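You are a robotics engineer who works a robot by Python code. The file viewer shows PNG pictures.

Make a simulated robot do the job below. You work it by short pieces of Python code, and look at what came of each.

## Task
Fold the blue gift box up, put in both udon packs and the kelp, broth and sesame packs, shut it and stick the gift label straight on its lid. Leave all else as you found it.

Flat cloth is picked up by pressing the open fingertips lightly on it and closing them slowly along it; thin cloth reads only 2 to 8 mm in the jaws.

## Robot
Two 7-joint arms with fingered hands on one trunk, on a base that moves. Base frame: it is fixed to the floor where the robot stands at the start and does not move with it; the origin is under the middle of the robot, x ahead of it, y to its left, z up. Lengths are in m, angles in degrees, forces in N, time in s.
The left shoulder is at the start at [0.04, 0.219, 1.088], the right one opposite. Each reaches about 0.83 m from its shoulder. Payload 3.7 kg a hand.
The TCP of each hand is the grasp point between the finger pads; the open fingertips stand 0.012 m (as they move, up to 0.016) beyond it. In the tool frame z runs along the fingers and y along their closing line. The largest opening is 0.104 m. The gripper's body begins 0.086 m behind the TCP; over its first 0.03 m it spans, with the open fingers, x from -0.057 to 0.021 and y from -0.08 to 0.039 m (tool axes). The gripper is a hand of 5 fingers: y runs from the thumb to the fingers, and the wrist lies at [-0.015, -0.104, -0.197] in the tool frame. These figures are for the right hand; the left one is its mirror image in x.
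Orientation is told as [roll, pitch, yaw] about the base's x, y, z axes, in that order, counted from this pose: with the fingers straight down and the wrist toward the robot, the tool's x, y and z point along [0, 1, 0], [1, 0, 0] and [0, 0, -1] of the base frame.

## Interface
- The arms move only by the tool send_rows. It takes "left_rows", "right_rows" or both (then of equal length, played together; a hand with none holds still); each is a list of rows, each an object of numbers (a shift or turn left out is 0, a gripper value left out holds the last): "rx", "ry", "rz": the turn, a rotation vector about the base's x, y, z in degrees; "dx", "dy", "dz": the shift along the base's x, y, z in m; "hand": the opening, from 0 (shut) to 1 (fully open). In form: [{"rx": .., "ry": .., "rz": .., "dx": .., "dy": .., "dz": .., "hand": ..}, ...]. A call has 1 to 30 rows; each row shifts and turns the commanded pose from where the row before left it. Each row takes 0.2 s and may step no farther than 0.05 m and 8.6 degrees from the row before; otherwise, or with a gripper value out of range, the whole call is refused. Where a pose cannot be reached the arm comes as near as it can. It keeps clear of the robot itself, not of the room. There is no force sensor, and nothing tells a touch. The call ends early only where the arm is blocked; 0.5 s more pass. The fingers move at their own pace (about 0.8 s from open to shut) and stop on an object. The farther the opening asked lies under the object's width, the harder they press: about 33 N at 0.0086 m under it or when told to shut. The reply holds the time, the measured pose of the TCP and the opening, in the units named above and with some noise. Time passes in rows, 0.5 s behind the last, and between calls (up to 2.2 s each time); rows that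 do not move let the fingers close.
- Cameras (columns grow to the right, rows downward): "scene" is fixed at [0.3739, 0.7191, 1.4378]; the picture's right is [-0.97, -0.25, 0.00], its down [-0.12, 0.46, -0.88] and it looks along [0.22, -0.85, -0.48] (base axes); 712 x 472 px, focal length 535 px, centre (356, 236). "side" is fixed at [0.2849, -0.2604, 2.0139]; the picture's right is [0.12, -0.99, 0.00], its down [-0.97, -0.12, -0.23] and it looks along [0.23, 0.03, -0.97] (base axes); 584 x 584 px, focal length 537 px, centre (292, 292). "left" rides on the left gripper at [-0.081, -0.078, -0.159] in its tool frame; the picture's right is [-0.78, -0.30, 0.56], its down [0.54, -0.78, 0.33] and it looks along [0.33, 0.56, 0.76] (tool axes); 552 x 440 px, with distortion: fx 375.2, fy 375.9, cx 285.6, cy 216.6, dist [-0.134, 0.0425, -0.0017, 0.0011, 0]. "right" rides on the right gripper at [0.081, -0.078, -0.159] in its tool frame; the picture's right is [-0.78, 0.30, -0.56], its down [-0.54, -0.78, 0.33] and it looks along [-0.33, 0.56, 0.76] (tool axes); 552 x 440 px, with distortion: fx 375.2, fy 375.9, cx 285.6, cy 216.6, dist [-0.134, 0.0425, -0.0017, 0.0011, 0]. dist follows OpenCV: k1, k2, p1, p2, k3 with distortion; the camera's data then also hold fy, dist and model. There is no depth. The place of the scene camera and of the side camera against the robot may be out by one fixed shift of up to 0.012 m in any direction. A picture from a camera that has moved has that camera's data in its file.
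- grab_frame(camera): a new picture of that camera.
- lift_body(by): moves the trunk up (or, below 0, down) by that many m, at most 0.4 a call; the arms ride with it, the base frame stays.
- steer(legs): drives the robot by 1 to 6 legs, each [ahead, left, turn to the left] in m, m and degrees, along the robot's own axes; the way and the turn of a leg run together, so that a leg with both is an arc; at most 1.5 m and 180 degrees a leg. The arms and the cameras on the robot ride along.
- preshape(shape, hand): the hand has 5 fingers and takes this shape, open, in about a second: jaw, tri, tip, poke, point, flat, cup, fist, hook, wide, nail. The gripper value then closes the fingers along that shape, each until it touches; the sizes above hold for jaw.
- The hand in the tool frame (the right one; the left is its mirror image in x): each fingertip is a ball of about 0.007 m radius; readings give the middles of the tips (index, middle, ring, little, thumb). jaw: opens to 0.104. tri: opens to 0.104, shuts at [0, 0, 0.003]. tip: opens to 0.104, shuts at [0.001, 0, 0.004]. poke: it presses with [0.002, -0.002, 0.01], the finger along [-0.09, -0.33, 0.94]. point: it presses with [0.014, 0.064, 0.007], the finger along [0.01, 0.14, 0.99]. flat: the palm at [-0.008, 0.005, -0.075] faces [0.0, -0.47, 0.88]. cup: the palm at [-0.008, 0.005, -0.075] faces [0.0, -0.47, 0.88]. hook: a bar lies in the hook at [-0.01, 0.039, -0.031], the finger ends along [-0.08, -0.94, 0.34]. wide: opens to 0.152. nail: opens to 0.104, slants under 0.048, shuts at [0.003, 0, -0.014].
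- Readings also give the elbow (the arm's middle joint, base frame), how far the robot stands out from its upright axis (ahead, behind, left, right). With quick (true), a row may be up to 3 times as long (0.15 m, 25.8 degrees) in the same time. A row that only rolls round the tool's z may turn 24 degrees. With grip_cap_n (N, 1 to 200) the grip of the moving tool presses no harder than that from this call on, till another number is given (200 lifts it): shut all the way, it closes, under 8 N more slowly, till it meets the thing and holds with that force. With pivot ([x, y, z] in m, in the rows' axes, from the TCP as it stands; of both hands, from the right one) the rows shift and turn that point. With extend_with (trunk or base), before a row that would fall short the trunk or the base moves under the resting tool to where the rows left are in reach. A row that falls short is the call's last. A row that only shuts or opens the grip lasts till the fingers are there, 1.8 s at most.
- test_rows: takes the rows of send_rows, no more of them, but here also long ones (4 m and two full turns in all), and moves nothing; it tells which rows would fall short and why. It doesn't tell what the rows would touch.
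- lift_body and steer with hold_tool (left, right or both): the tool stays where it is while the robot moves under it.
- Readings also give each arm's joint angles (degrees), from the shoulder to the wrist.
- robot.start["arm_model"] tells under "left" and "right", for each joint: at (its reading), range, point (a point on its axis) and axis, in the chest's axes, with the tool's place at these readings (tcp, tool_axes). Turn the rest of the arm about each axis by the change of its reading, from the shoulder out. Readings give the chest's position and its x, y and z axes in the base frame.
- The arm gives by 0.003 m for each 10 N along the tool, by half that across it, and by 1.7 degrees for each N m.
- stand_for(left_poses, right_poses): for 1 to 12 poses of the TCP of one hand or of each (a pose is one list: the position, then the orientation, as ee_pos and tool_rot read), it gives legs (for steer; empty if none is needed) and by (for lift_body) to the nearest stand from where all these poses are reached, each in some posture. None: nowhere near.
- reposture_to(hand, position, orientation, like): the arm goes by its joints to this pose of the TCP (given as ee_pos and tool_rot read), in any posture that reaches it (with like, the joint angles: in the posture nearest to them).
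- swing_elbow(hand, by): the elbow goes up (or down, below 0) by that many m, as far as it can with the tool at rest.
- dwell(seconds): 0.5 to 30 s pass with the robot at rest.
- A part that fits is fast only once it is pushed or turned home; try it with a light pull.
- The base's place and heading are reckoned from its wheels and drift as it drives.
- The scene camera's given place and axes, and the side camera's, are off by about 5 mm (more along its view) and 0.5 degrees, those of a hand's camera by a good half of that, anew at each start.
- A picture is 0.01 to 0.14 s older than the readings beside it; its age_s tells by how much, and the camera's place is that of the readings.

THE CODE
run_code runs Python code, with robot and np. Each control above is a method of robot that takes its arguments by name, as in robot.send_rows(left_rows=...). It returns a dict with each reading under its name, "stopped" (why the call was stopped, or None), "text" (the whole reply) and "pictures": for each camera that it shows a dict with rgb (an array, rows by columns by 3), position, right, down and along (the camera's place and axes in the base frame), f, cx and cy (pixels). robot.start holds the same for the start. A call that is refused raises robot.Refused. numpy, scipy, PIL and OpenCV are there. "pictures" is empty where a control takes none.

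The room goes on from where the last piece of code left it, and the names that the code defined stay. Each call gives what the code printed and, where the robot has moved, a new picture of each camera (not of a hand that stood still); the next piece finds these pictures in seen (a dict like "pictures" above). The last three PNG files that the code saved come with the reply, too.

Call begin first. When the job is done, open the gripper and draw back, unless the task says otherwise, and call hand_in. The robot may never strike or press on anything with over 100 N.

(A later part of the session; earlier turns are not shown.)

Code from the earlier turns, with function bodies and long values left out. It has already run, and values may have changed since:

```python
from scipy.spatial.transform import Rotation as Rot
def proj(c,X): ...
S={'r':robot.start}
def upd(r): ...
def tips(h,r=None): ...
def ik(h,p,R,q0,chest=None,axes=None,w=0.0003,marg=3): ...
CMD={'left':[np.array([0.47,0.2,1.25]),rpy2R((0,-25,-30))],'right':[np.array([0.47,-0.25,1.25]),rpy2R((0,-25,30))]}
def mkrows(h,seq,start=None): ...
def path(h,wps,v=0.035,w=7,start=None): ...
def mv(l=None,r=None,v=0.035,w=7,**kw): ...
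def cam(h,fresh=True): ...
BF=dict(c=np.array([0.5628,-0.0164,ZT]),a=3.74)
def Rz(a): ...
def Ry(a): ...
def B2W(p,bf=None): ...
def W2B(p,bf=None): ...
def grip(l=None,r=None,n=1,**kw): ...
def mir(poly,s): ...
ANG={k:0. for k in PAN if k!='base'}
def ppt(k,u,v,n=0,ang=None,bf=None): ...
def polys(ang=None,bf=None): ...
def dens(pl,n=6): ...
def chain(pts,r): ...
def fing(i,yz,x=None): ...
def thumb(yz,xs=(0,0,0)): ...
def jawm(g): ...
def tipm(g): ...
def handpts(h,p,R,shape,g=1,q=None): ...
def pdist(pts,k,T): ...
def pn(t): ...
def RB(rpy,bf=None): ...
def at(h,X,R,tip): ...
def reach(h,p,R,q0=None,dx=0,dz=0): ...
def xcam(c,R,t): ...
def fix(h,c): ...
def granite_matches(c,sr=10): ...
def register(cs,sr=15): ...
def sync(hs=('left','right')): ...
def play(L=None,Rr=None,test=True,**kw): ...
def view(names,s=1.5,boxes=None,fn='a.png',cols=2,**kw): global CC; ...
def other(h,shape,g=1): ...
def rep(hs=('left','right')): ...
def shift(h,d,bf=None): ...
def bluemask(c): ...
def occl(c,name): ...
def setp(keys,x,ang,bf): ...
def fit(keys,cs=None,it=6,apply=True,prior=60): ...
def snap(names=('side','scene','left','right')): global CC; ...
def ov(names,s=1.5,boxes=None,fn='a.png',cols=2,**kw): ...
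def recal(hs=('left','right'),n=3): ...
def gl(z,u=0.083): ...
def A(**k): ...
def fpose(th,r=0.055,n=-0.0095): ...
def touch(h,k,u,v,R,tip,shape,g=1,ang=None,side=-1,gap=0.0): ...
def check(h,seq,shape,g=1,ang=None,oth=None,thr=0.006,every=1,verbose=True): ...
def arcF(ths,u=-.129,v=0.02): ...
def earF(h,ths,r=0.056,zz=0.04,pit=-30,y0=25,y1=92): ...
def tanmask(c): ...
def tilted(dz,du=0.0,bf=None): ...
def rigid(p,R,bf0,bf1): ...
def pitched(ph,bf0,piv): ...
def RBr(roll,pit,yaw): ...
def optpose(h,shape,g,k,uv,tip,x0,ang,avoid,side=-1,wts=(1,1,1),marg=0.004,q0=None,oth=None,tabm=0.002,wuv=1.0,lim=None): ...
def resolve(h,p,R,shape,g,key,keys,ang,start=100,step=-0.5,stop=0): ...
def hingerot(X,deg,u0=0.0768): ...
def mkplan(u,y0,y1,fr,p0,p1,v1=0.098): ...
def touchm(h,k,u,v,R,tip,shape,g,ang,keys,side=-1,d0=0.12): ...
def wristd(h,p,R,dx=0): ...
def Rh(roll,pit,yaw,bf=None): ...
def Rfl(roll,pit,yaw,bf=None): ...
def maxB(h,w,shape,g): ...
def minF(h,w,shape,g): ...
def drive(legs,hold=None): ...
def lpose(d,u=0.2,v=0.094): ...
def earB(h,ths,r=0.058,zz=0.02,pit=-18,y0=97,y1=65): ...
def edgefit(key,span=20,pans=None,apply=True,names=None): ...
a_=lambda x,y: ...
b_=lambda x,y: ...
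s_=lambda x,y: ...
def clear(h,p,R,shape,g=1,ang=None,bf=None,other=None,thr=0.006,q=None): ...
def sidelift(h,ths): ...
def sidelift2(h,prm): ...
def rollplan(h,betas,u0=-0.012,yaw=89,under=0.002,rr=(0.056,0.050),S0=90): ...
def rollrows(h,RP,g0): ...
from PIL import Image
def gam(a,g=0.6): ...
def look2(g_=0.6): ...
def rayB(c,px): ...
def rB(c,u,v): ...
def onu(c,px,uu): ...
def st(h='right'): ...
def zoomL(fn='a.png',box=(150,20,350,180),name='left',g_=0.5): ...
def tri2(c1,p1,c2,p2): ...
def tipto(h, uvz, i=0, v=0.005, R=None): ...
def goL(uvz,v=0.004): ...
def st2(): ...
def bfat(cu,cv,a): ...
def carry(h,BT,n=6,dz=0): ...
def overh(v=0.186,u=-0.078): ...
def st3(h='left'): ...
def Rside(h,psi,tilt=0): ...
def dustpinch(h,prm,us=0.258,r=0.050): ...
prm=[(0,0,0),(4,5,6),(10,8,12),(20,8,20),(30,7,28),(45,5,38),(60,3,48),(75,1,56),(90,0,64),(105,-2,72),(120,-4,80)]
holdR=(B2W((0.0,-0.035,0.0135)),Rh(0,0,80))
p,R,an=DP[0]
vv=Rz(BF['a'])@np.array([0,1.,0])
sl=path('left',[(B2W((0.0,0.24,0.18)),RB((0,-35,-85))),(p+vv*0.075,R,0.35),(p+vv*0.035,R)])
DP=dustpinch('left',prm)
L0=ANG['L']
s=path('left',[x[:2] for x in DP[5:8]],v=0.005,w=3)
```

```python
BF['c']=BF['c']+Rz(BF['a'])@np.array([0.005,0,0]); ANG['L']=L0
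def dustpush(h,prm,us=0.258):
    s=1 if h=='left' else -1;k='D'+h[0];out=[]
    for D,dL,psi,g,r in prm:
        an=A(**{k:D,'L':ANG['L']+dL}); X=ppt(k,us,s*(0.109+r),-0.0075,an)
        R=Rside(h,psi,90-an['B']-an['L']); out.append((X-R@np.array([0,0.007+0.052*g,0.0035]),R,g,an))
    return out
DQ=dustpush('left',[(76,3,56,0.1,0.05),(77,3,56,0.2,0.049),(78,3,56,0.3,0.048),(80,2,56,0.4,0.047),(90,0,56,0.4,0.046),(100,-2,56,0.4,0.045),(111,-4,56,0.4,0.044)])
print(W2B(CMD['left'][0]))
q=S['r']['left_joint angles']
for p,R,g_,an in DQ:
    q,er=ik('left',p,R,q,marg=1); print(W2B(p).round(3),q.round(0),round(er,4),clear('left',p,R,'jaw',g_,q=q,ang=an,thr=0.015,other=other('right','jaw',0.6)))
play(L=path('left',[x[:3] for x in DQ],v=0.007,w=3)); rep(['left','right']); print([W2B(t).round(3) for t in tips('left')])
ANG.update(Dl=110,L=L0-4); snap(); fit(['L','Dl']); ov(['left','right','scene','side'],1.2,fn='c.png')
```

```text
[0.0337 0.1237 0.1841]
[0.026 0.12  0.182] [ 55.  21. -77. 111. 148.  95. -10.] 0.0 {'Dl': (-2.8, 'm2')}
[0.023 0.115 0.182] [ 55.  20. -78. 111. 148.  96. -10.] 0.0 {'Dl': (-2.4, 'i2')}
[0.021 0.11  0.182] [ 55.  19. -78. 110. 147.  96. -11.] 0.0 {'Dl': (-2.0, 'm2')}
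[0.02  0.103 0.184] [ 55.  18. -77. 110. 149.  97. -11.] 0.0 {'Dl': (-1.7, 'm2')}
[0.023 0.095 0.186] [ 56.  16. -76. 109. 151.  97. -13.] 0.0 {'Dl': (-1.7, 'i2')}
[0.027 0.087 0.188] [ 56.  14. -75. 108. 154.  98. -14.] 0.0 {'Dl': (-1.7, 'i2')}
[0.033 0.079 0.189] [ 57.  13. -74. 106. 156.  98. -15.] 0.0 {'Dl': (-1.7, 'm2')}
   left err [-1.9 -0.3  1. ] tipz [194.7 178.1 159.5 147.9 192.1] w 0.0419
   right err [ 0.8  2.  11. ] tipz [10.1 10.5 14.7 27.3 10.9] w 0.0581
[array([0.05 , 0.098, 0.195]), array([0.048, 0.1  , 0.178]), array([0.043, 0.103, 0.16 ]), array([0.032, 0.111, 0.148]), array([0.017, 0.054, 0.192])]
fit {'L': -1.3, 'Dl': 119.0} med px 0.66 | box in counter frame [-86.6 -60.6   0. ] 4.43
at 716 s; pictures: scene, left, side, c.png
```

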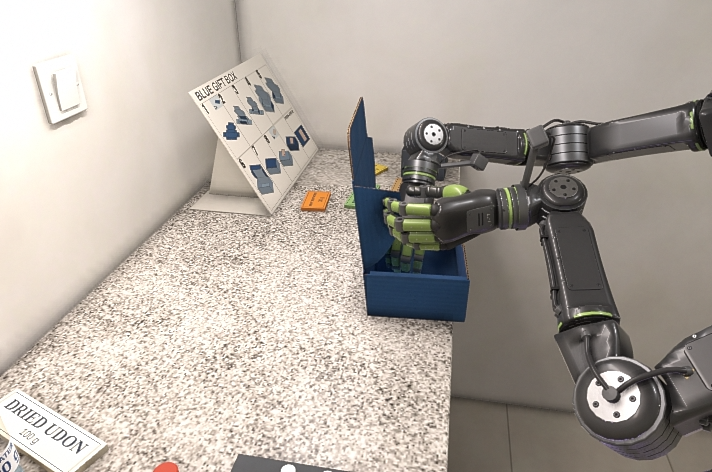

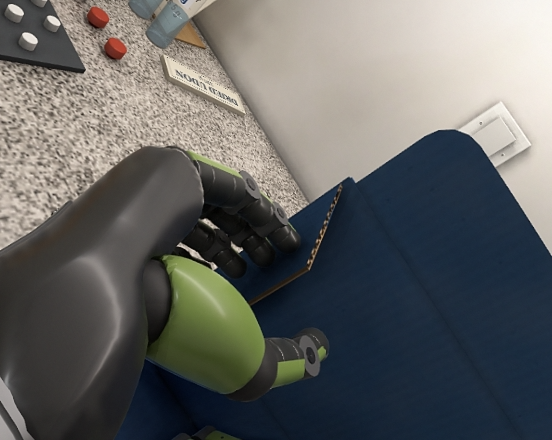

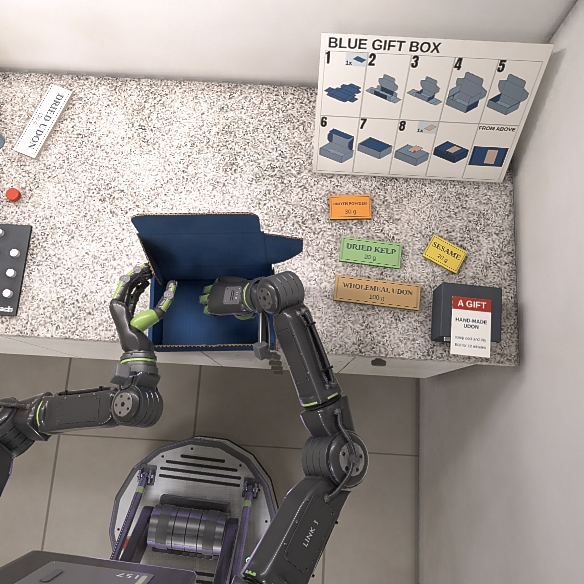

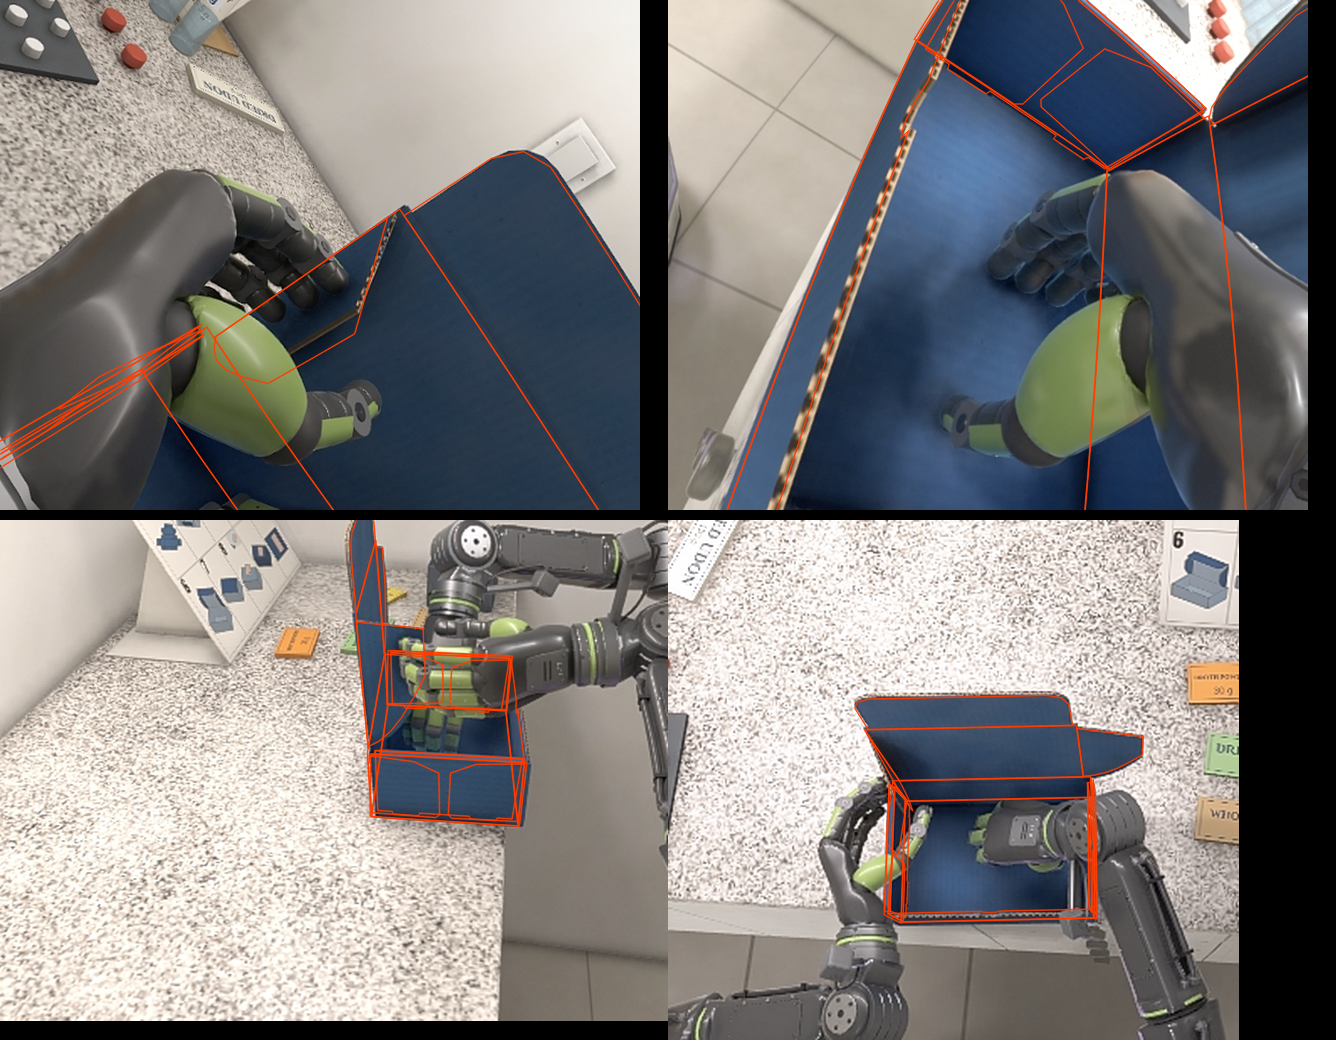

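```python
def solveang(key,uv,c,px,pan=None,rng=(-30,170)):
    best=min(((np.linalg.norm(np.array(proj(c,ppt(pan or key,uv[0],uv[1],0,A(**{key:t})))).ravel()[:2]-px),t) for t in np.arange(rng[0],rng[1],0.5)))
    return best[1],round(float(best[0]),1)
print('now',solveang('Dl',(0.272,0.178),CC['left'],(309,269)))
ANG['L']=L0
D100=dustpush('left',[(101,-2,56,0.4,0.045)])[0]; Dfree=dustpush('left',[(80,0,56,0.4,0.047),(60,0,52,0.4,0.05)])
mv(l=[D100[:2]],v=0.007)
for i in range(2): r=robot.dwell(seconds=30); upd(r)
c1=cam('left'); 
mv(l=[x[:2] for x in Dfree],v=0.007)
r=robot.dwell(seconds=2); upd(r); c2=cam('left')
Image.fromarray(np.hstack([gam(c1['rgb'])[120:360,180:420],gam(c2['rgb'])[120:360,180:420]])).resize((1440,720),Image.BICUBIC).save('a.png')
ANG['Dl']=85; snap(); fit(['L','Dl'])
```

```text
now (np.float64(114.5), 16.0)
fit {'L': -1.0, 'Dl': 95.3} med px 0.75 | box in counter frame [-86.6 -60.6   0. ] 4.43
at 781 s; pictures: scene, left, side, a.png
```

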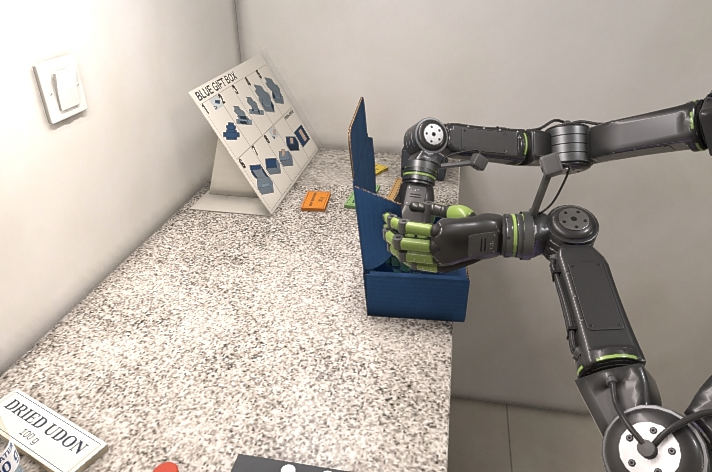

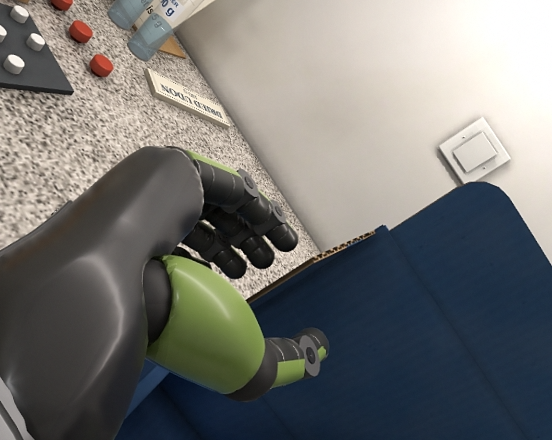

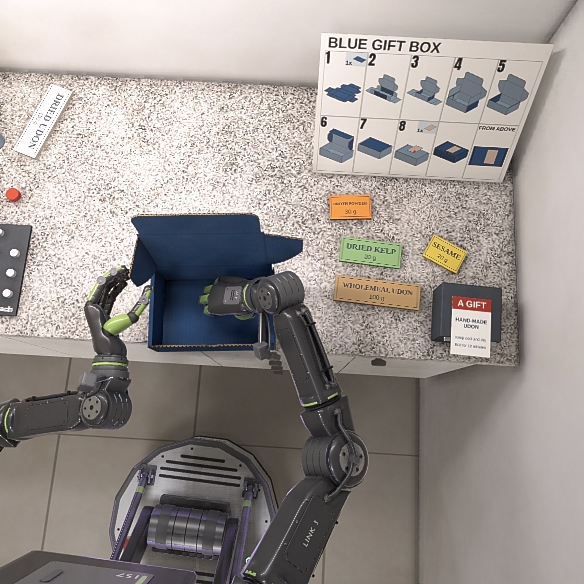

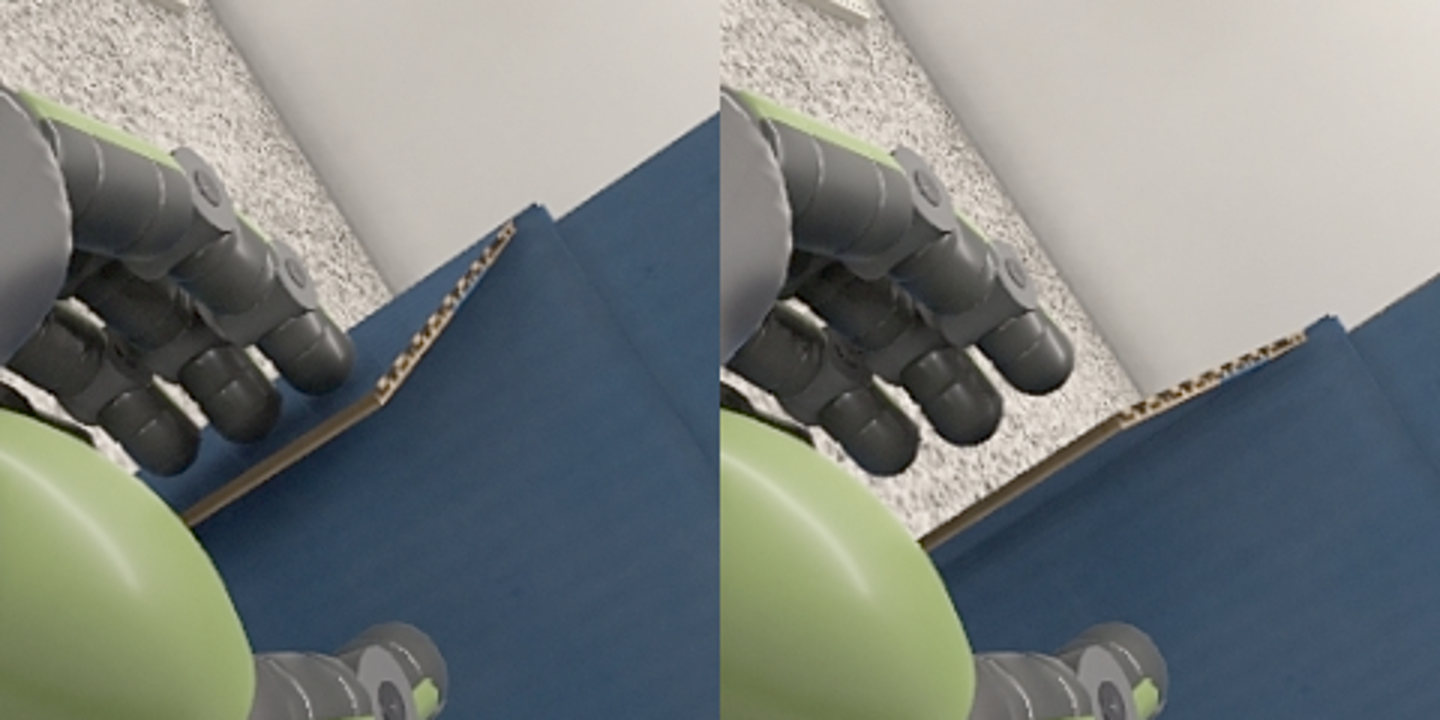

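```python
from scipy.optimize import least_squares
def solve2(key,uv,c,px,a0=90):
    f=lambda x: np.array(proj(c,ppt(key,x[1],uv[1],0,A(**{key:x[0]})))).ravel()[:2]-px
    r=least_squares(f,[a0,uv[0]],x_scale=[10,0.01]); return r.x.round(4)
print(solve2('Dl',(0.272,0.178),c1,(306.2,253.5)),solve2('Dl',(0.272,0.178),c2,(312.8,259.5)))
for c,px in ((c1,(180+540/3,120+205/3)),(c2,(180+(1330-720)/3,120+317/3))):
    print(np.array(proj(c,ppt('L',0.304,0.109,0))).round(1),np.round(px,1))
```

```text
[100.1205   0.282 ] [75.1833  0.281 ]
[[352.1 190. ]] [360.  188.3]
[[377.7 228.8]] [383.3 225.7]
at 781 s; pictures: none, as the robot has not moved
```

```python
ANG['L']=L0; ANG['Dl']=75
DQ=dustpush('left',[(80,0,56,0.4,0.047),(100,-2,56,0.4,0.045),(111,-4,56,0.4,0.044),(121,-6,56,0.4,0.043)])
mv(l=[x[:2] for x in DQ],v=0.009)
c1=cam('left')
mv(l=[x[:2] for x in DQ[::-1][1:]]+[Dfree[1][:2]],v=0.012)
r=robot.dwell(seconds=2); upd(r); c2=cam('left')
Image.fromarray(np.hstack([gam(c1['rgb'])[120:360,180:420],gam(c2['rgb'])[120:360,180:420]])).resize((1440,720),Image.BICUBIC).save('a.png')
```

```text
at 787 s; pictures: scene, side, a.png
```

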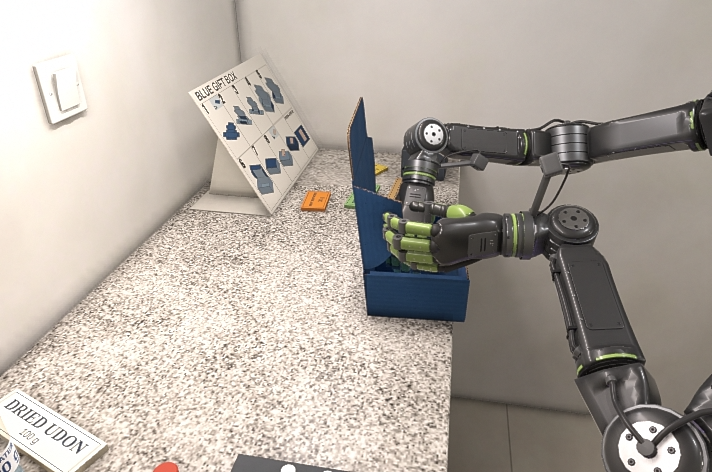

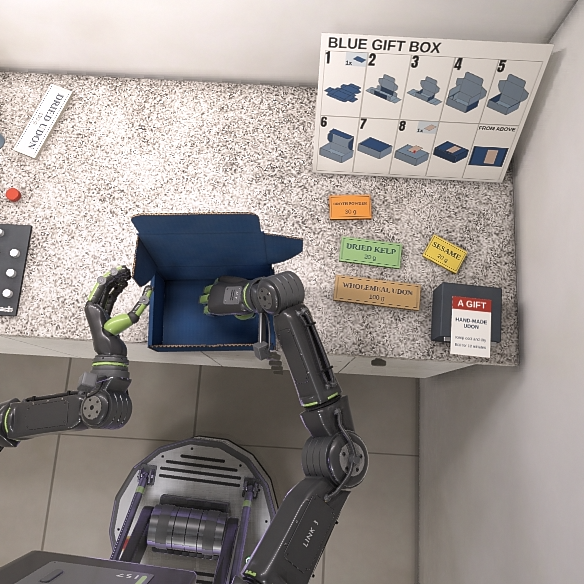

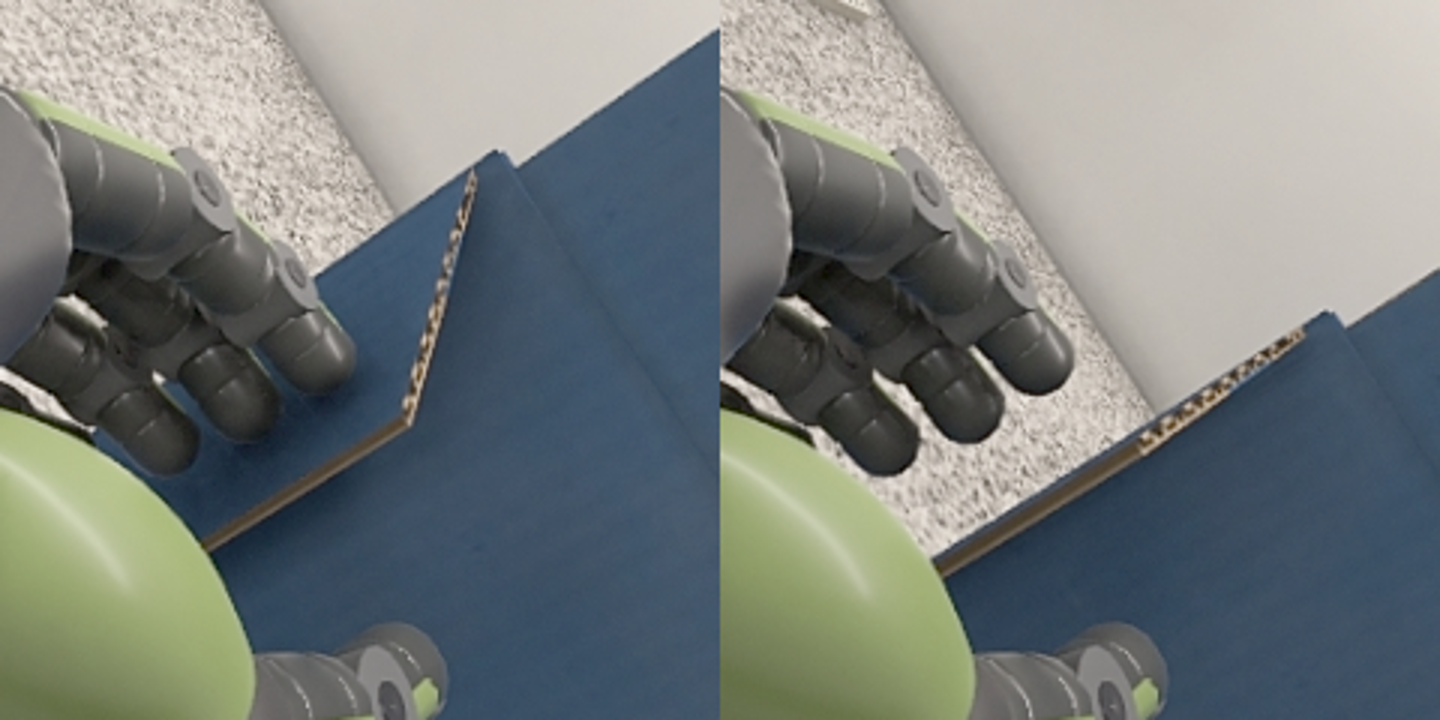

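```python
print(solve2('Dl',(0.272,0.178),c1,(180+408/3-.5,120+424/3-.5),120),solve2('Dl',(0.272,0.178),c2,(180+(1143-720)/3-.5,120+450/3-.5)))
ANG['Dl']=81
p,R=CMD['left']
holdL=(B2W((0.0,0.030,0.0135)),Rh(0,0,-80))
sl=path('left',[(p-R[:,2]*0.05,R),(B2W((-0.07,0.17,0.18)),Rside('left',25)),(B2W((-0.06,0.17,0.16)),RB((0,-30,-75)))])
check('left',sl,'jaw',0.4,thr=0.015)
sr=path('right',[shift('right',(0,0,0.02)),shift('right',(0,0,0.115)),(B2W((-0.02,-0.16,0.16)),RB((0,-15,82))),(B2W((0.0,-0.24,0.18)),RB((0,-35,85)))]);check('right',sr,'jaw',0.6,thr=0.015)
play(L=sl)
mv(r=[shift('right',(0,0,0.02))],v=0.008); play(Rr=sr[1:]); rep(['left','right'])
print(S['r']['left_joint angles'],S['r']['right_joint angles'])
snap(); fit(['x','y','a','L'])
```

```text
[115.443   0.296] [80.4699  0.2846]
left n 22 ik err 0.0 q end [  99.   58. -105.  113.  129.  -18.  -41.] {}
right n 11 ik err 0.0268 q end [  85.   30.  -25.    8.   98. -114.  -99.] {'base': (9.8, 'm2', 0), 'table': (12.0, 'm2', 0)}
TEST: right hand would fall short: row 9, 10 (row 9: the arm is stretched; short by 0.004 m and 1.0 degrees; no clear posture reaches the last pose from here; it does with the base 0.1 m ahead and 0.0 to the left; it does with the tool turned by [2.0, -25.0, -17.0] degrees about the base axes; with extend_with the robot looks for a place from which the rows are in reach)
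right fingertips at the last pose, as now bent (base frame): [[0.502, -0.285, 1.108], [0.519, -0.284, 1.108], [0.536, -0.285, 1.112], [0.55, -0.289, 1.123], [0.512, -0.348, 1.065]]
Traceback (most recent call last):
  File "code158", line 9, in <module>
    mv(r=[shift('right',(0,0,0.02))],v=0.008); play(Rr=sr[1:]); rep(['left','right'])
                                               ~~~~^^^^^^^^^^^
  File "code18", line 51, in play
    if 'every row is in reach' not in tx: print('TEST:',tx);raise RuntimeError('out of reach')
                                                            ^^^^^^^^^^^^^^^^^^^^^^^^^^^^^^^^^^
RuntimeError: out of reach
at 794 s; pictures: scene, right, left, side
```

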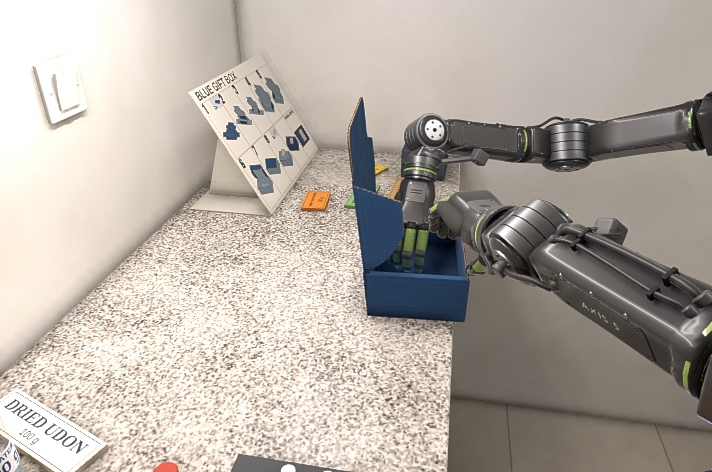

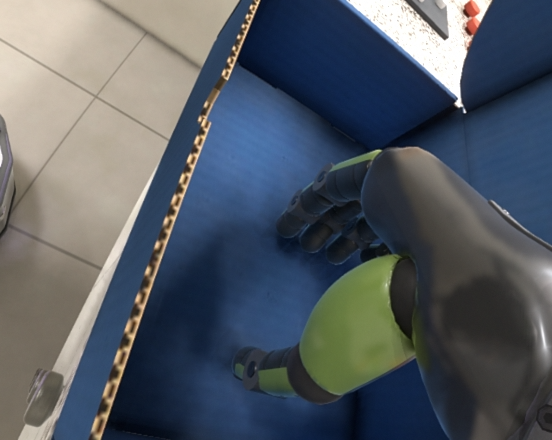

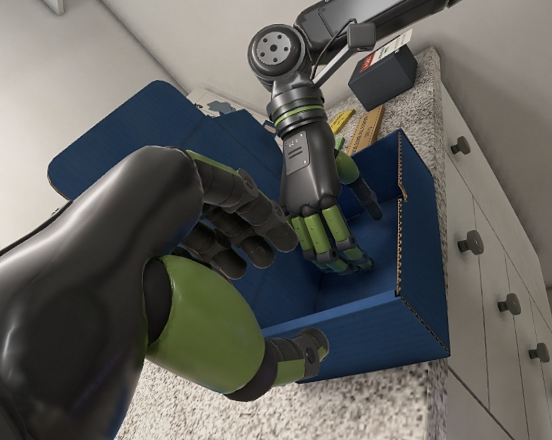

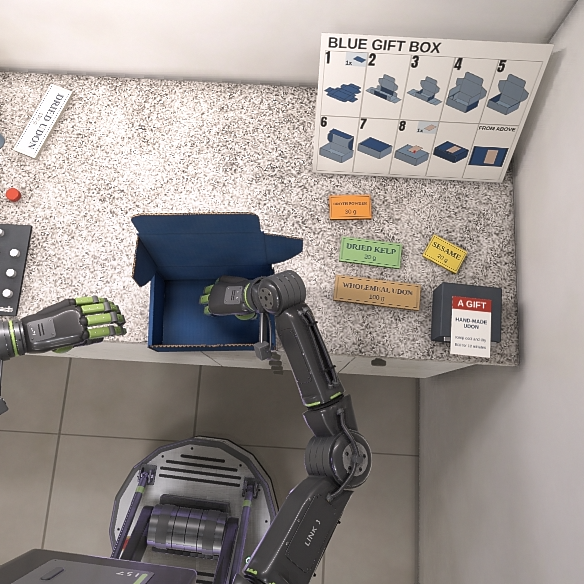

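```python
ANG.update(L=L0,Dr=0)
DP=dustpinch('right',prm); p,R,an=DP[0]
sr=path('right',[shift('right',(0,0,0.10)),(B2W((-0.04,-0.15,0.16)),RB((0,-10,70))),(B2W((0.0,-0.21,0.17)),Rot.from_matrix([RB((0,-10,70)),Rside('right',15)]).mean().as_matrix()),(p-R[:,2]*0.06+Rz(BF['a'])@np.array([-0.02,0,0]),Rside('right',12),0.35),(p-R[:,2]*0.035,R)])
check('right',sr,'jaw',0.5,thr=0.015); print(len(sr),robot.test_rows(right_rows=mkrows('right',sr[:30]))['text'][:300])
```

```text
right n 25 ik err 0.0066 q end [ 74.  27. -34.   8. 130. -82.  -6.] {}
25 right hand would fall short: row 25 (row 25: the arm is stretched; short by 0.007 m and 3.0 degrees; the last pose is in reach with the trunk moved by -0.1 m; with extend_with the robot looks for a place from which the rows are in reach)
right fingertips at the last pose, as now bent (base frame): [
at 794 s; pictures: scene, side
```

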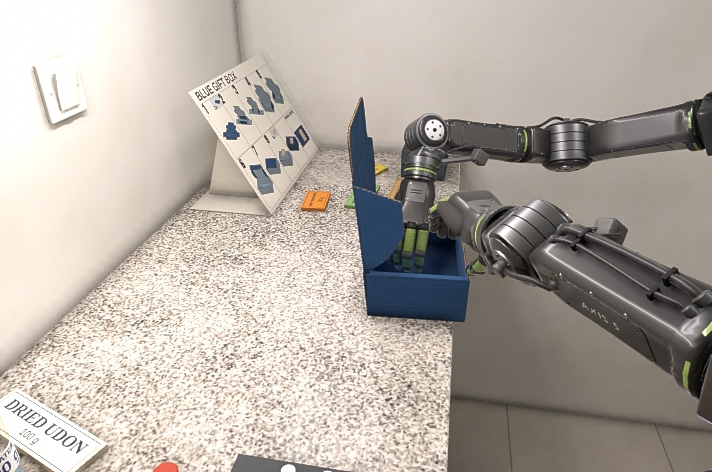

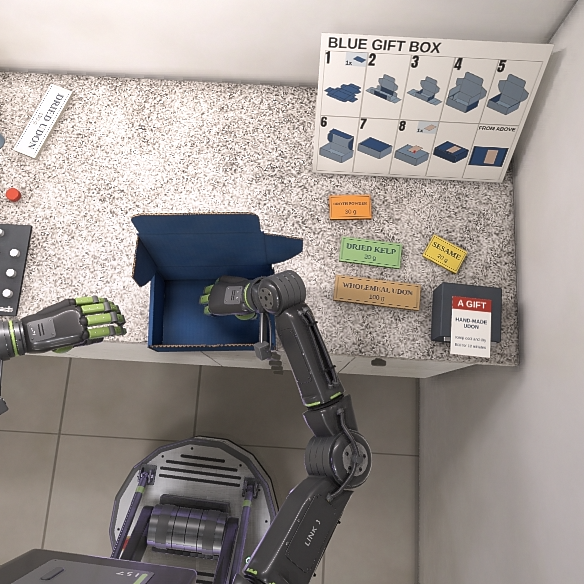

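```python
prmR=[(0,0,12),(4,5,13),(10,8,16),(20,8,22),(30,7,29),(45,5,38),(60,3,48),(75,1,56)]
DP=dustpinch('right',prmR); p,R,an=DP[0]
vv=Rz(BF['a'])@np.array([0,1.,0])
sr=path('right',[shift('right',(0,0,0.10)),(B2W((-0.04,-0.15,0.16)),RB((0,-10,70))),(B2W((0.0,-0.21,0.17)),Rot.from_matrix([RB((0,-10,70)),Rside('right',20)]).mean().as_matrix()),(p-vv*0.055+Rz(BF['a'])@np.array([-0.02,0,0]),Rside('right',18),0.35),(p-vv*0.036,R)])
check('right',sr,'jaw',0.5,thr=0.015)
play(Rr=sr)
holdL=(B2W((0.0,0.015,0.0135)),Rh(0,0,-80))
sl=path('left',[(B2W((-0.06,0.05,0.13)),Rh(0,0,-75),0.6),(B2W((-0.035,0.02,0.09)),holdL[1]),(B2W((-0.012,0.015,0.05)),holdL[1]),(holdL[0]+Rz(BF['a'])@np.array([-0.012,0,0.01]),holdL[1])]); check('left',sl,'jaw',0.6,thr=0.02)
rep(['left','right']); print(S['r']['right_joint angles'])
```

```text
right n 26 ik err 0.0 q end [ 54.  38. -29.  47. 129. -58.   9.] {}
left n 10 ik err 0.0 q end [  94.   10. -113.   72.  116.  -35.  -22.] {'Dl': (-9.8, 'arm', 9), 'base': (9.8, 'm2', 9), 'table': (12.0, 'm2', 9)}
   left err [-0.4 -0.4  0.9] tipz [170.9 171.4 174.9 186.5 144. ] w 0.0429
   right err [ 1.6  1.4 -1.5] tipz [184.8 168.3 151.4 137.6 182.9] w 0.036
[54.2, 37.4, -28.5, 47.8, 127.9, -57.1, 10.2]
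at 800 s; pictures: scene, right, side
```

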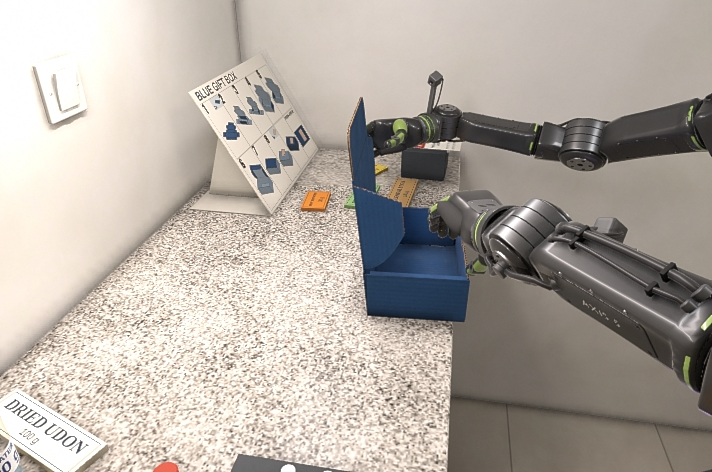

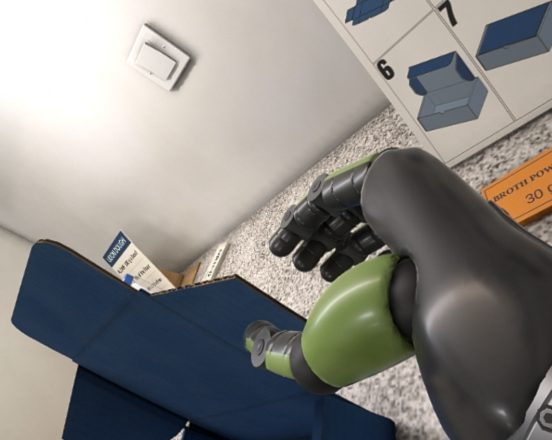

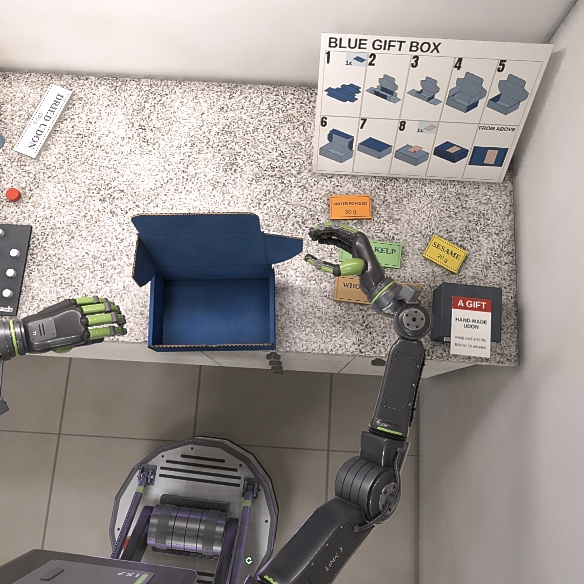

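```python
DQ=dustpush('right',[(76,3,56,0.1,0.05),(77,3,56,0.2,0.049),(78,3,56,0.3,0.048),(80,2,56,0.4,0.047),(90,0,56,0.4,0.046),(100,-2,56,0.4,0.045),(111,-4,56,0.4,0.044),(121,-6,56,0.4,0.043)])
othR=handpts('right',DQ[-1][0],DQ[-1][1],'jaw',0.4)
for yaw in (-40,-55,-65):
  for u,v in [(-0.015,0.03),(-0.005,0.03),(-0.015,0.045),(-0.025,0.04)]:
    p,R=B2W((u,v,0.0135)),Rh(0,0,yaw)
    q,er=ik('left',p,R,np.array([60,25,-50,80,80,-80,-40.]),marg=1)
    c=clear('left',p,R,'jaw',0.5,ang=A(L=10),q=q,other=othR,thr=0.025); c.pop('base',0);c.pop('table',0)
    print(yaw,u,v,round(er,3),c)
```

```text
-40 -0.015 0.03 0.0 {'F': (13.0, 'th0')}
-40 -0.005 0.03 0.0 {'F': (23.0, 'th0'), 'B': (19.2, 'l0'), 'L': (21.4, 'palm'), 'Dl': (19.3, 'wrist')}
-40 -0.015 0.045 0.0 {'F': (13.0, 'th0'), 'Rl': (23.7, 'flange'), 'Il': (23.7, 'flange'), 'Dl': (17.0, 'palm')}
-40 -0.025 0.04 0.0 {'F': (3.0, 'th0')}
-55 -0.015 0.03 0.0 {'F': (21.1, 'th0'), 'Dl': (9.1, 'wrist')}
-55 -0.005 0.03 0.0 {'B': (18.3, 'l0'), 'L': (20.1, 'palm'), 'Dl': (0.3, 'wrist')}
-55 -0.015 0.045 0.0 {'F': (21.1, 'th0'), 'eFl': (22.0, 'th0'), 'Sl': (24.6, 'flange'), 'Rl': (21.3, 'flange'), 'Il': (18.5, 'th0'), 'Dl': (4.4, 'wrist')}
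-55 -0.025 0.04 0.0 {'F': (11.1, 'th0'), 'Rl': (23.6, 'flange'), 'Il': (23.5, 'th0'), 'Dl': (15.1, 'wrist')}
-65 -0.015 0.03 0.0 {'Dl': (-4.4, 'wrist')}
-65 -0.005 0.03 0.0 {'B': (19.9, 'l0'), 'L': (21.0, 'palm'), 'Dl': (-14.0, 'wrist')}
-65 -0.015 0.045 0.0 {'eFl': (18.4, 'th0'), 'Sl': (21.3, 'th0'), 'Rl': (18.5, 'th0'), 'Il': (14.8, 'th0'), 'Dl': (-8.0, 'wrist')}
-65 -0.025 0.04 0.0 {'F': (17.4, 'th0'), 'eFl': (23.3, 'th0'), 'Rl': (22.8, 'flange'), 'Il': (19.8, 'th0'), 'Dl': (2.6, 'wrist')}
at 800 s; pictures: none, as the robot has not moved
```

```python
holdL=(B2W((-0.010,0.032,0.0135)),Rh(0,0,-42))
sl=path('left',[(B2W((-0.06,0.06,0.13)),Rh(0,-10,-55),0.5),(B2W((-0.02,0.032,0.11)),holdL[1]),(holdL[0]+[0,0,0.01],holdL[1])],v=0.025); check('left',sl,'jaw',0.5,thr=0.02)
play(L=sl); mv(l=[holdL],v=0.006); mv(l=[shift('left',(0,0,-0.010))],v=0.004); rep(['left'])
s=path('right',[x[:2] for x in DP],v=0.012,w=5)
print(len(s),robot.test_rows(right_rows=mkrows('right',s[:30]))['text'][:100])
mv(r=[DP[0][:2]],v=0.012)
grip(r=0,n=3,grip_cap_n=18); rep(['right']); print([W2B(t).round(3) for t in tips('right')])
play(Rr=path('right',[x[:2] for x in DP[1:5]],v=0.005,w=3)); rep(['left','right']); print(S['r']['right_joint angles'])
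ANG.update(Dr=30,L=L0+7); snap(); ov(['left','right','scene','side'],1.2,fn='c.png')
```

```text
left n 12 ik err 0.0 q end [  93.   14. -109.   87.   62.  -46.   56.] {'F': (18.9, 'th0', 11), 'base': (9.8, 'i2', 11), 'table': (12.0, 'i2', 11)}
   left err [-2.2 -0.7 12. ] tipz [11.8 11.8 14.4 27.9 12.9] w 0.0508
17 every row is in reach
right fingertips at the last pose, as now bent (base frame): [[0.548, -0.213, 
   right err [ 0.3  1.1 -1. ] tipz [185.3 170.  153.3 138.2 181.3] w 0.0001
[array([ 0.093, -0.159,  0.185]), array([ 0.091, -0.157,  0.17 ]), array([ 0.089, -0.162,  0.153]), array([ 0.087, -0.173,  0.138]), array([ 0.081, -0.157,  0.181])]
   left err [ 1.8 -0.8 10.3] tipz [10.1  9.7 12.6 26.  10.7] w 0.0514
   right err [ 0.9 -1.5 -0.2] tipz [185.9 169.7 152.5 137.  179.5] w 0.0003
[33.2, 48.0, -27.8, 88.9, 119.5, -16.2, 25.4]
at 814 s; pictures: scene, right, left, side, c.png
```

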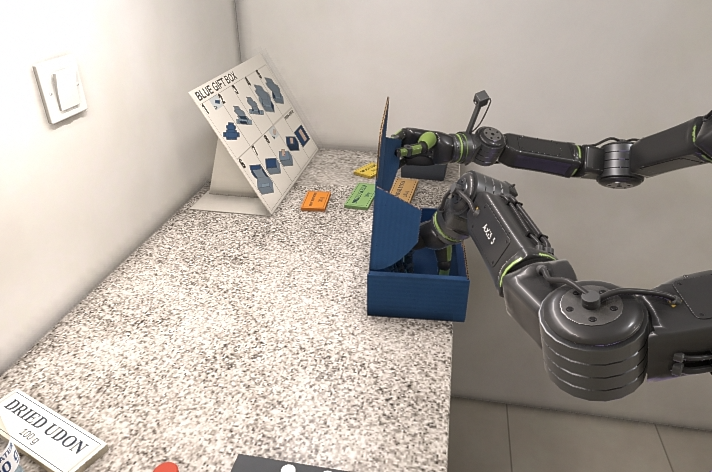

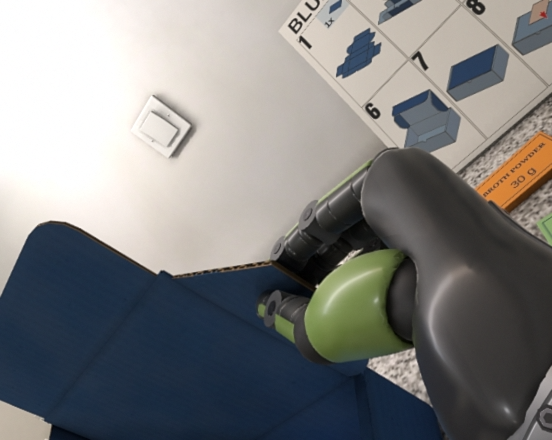

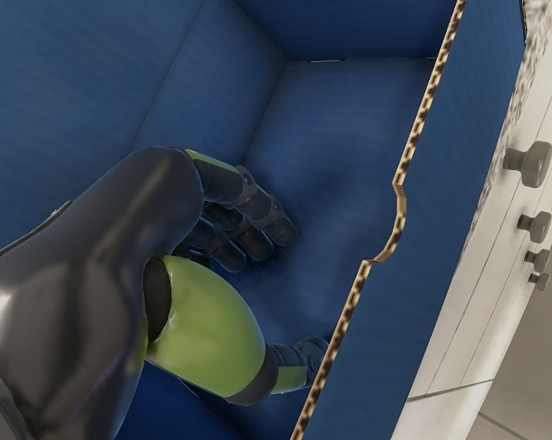

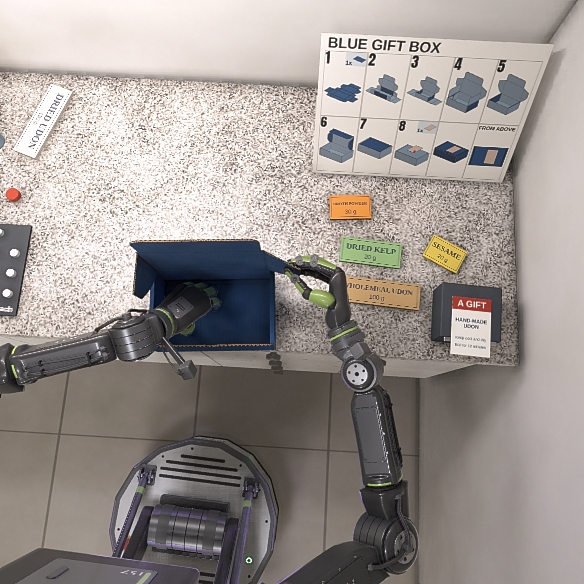

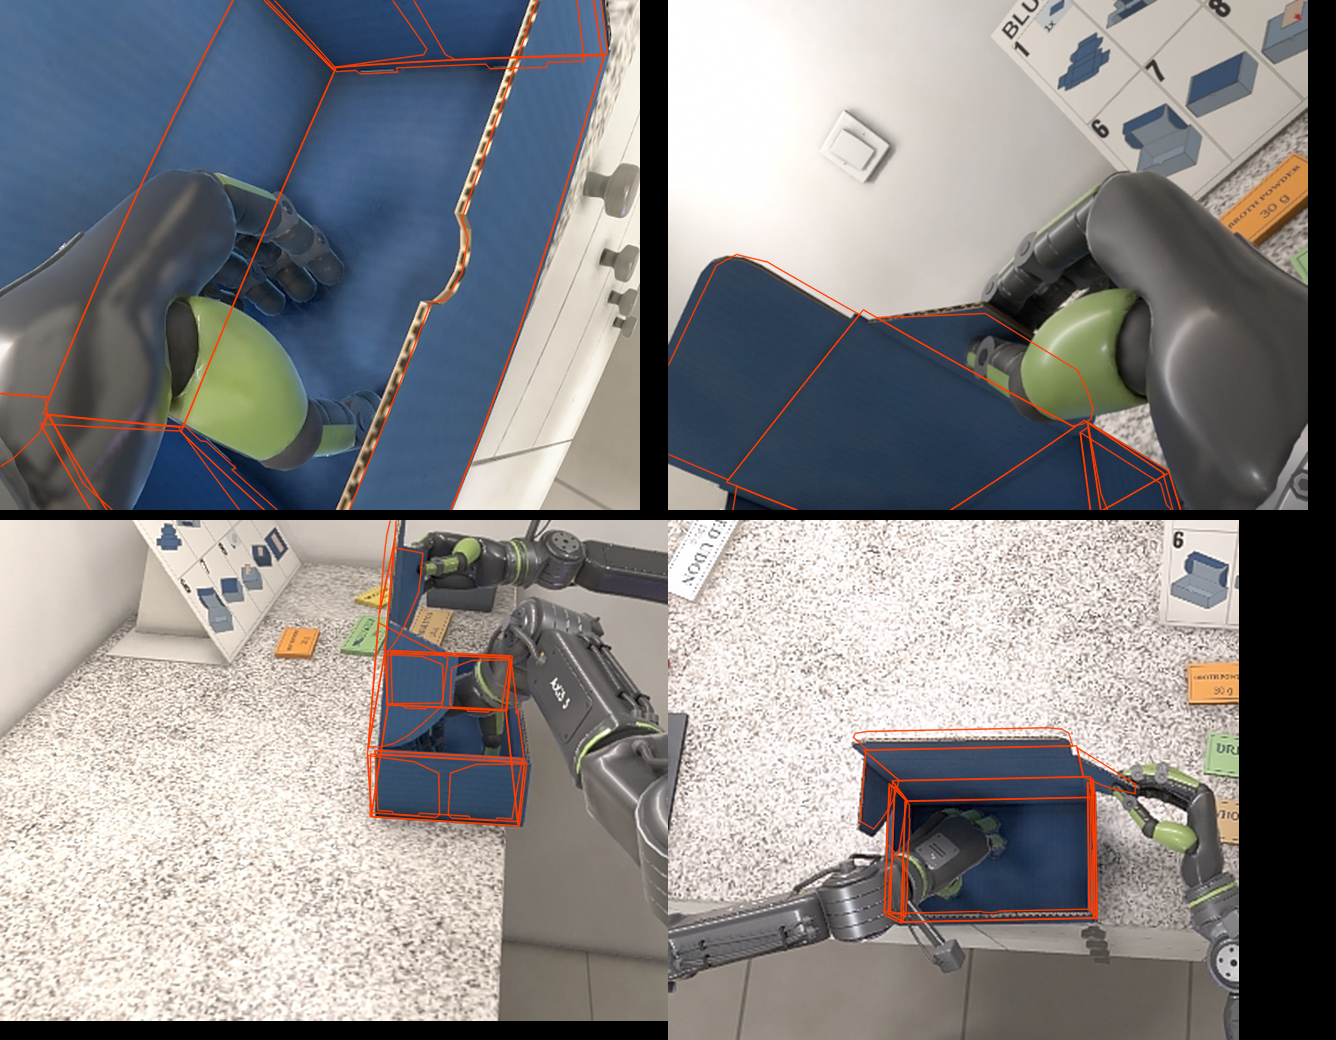

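```python
ANG.update(L=L0)
s=path('right',[x[:2] for x in DP[5:8]],v=0.005,w=3); check('right',s,'jaw',0.02,ang=A(Dr=60,L=3),thr=0.015)
play(Rr=s); rep(['right']); c0=cam('right')
s=path('right',[x[:3] for x in DQ],v=0.008,w=3); check('right',s,'jaw',0.4,ang=A(Dr=121,L=-6),thr=0.015)
play(Rr=s); rep(['right']); c1=cam('right')
Dfree=dustpush('right',[(100,-2,56,0.4,0.045),(80,0,56,0.4,0.047),(60,0,52,0.4,0.05)])
mv(r=[x[:2] for x in Dfree],v=0.012)
r=robot.dwell(seconds=2); upd(r); c2=cam('right')
Image.fromarray(np.hstack([gam(c['rgb'])[120:360,132:372] for c in (c0,c1,c2)])).resize((1440,480),Image.BICUBIC).save('a.png')
```

```text
right n 11 ik err 0.0 q end [ 62.  59. -77. 114. 162.  48.   3.] {'Dr': (-8.4, 'th2', 5)}
   right err [ 0.6 -3.4 -1.4] tipz [188.1 171.2 154.9 141.1 182.9] w 0.0003
right n 13 ik err 0.0222 q end [ 115.   41. -143.  115.  163.   60.   44.] {'Dr': (-1.5, 'm2', 12)}
TEST: right hand would fall short: row 8, 9, 10, 11, 12, 13 (row 8: joint 5 at its end (1 is at the shoulder); short by 0.004 m and 1.0 degrees; another posture of the arm reaches the last pose; with extend_with the robot looks for a place from which the rows are in reach)
right fingertips at the last pose, as now bent (base frame): [[0.53, -0.146, 1.104], [0.529, -0.146, 1.088], [0.522, -0.149, 1.071], [0.511, -0.158, 1.059], [0.521, -0.136, 1.1]]
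Traceback (most recent call last):
  File "code163", line 5, in <module>
    play(Rr=s); rep(['right']); c1=cam('right')
    ~~~~^^^^^^
  File "code18", line 51, in play
    if 'every row is in reach' not in tx: print('TEST:',tx);raise RuntimeError('out of reach')
                                                            ^^^^^^^^^^^^^^^^^^^^^^^^^^^^^^^^^^
RuntimeError: out of reach
at 817 s; pictures: scene, right, side
```

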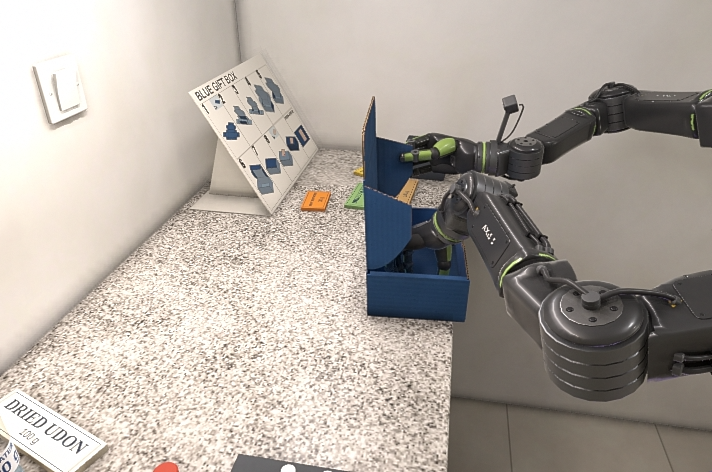

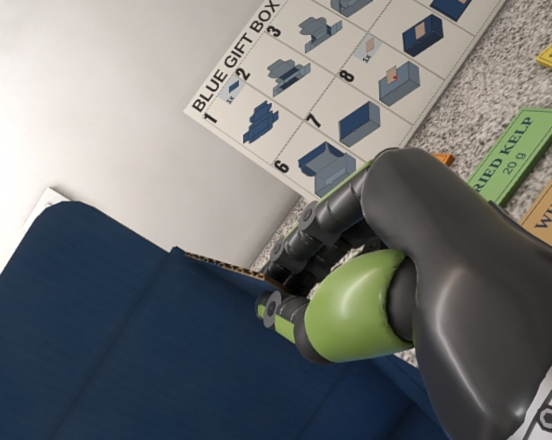

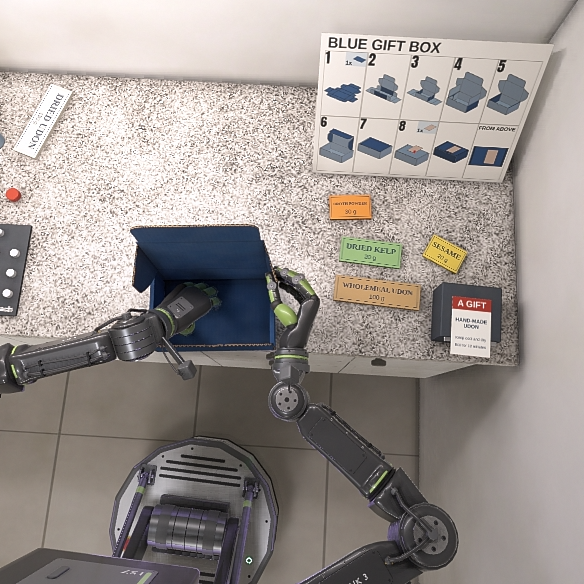

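```python
def pitched(DQ,pits):
    out=[]
    for (p,R,g_,an),pt in zip(DQ,pits):
        X=p+R@np.array([0,0.007+0.052*g_,0.0035]); R2=Rz(BF['a'])@Ry(pt)@Rz(-BF['a'])@R
        out.append((X-R2@np.array([0,0.007+0.052*g_,0.0035]),R2,g_,an))
    return out
for mx in (-12,12):
    DQ2=pitched(DQ,np.array([0,0.1,0.25,0.4,0.7,1,1,1])*mx)
    s=path('right',[x[:3] for x in DQ2],v=0.008,w=3); check('right',s,'jaw',0.4,ang=A(Dr=121,L=-6),thr=0.015)
    print(mx,robot.test_rows(right_rows=mkrows('right',s[:30]))['text'][:120])
```

```text
right n 13 ik err 0.0 q end [ 65.  51. -84. 114. 154.  58.   9.] {'Dr': (-2.6, 'm2', 12)}
-12 every row is in reach
right fingertips at the last pose, as now bent (base frame): [[0.529, -0.146, 1.101], [0.531, -0.1
right n 13 ik err 0.0509 q end [ 120.   43. -146.  113.  163.   45.   47.] {'Dr': (-2.2, 'i2', 12)}
12 right hand would fall short: row 5, 6, 7, 8, 9, 10, 11, 12, 13 (row 5: joint 5 at its end (1 is at the shoulder); short
at 817 s; pictures: scene, side
```

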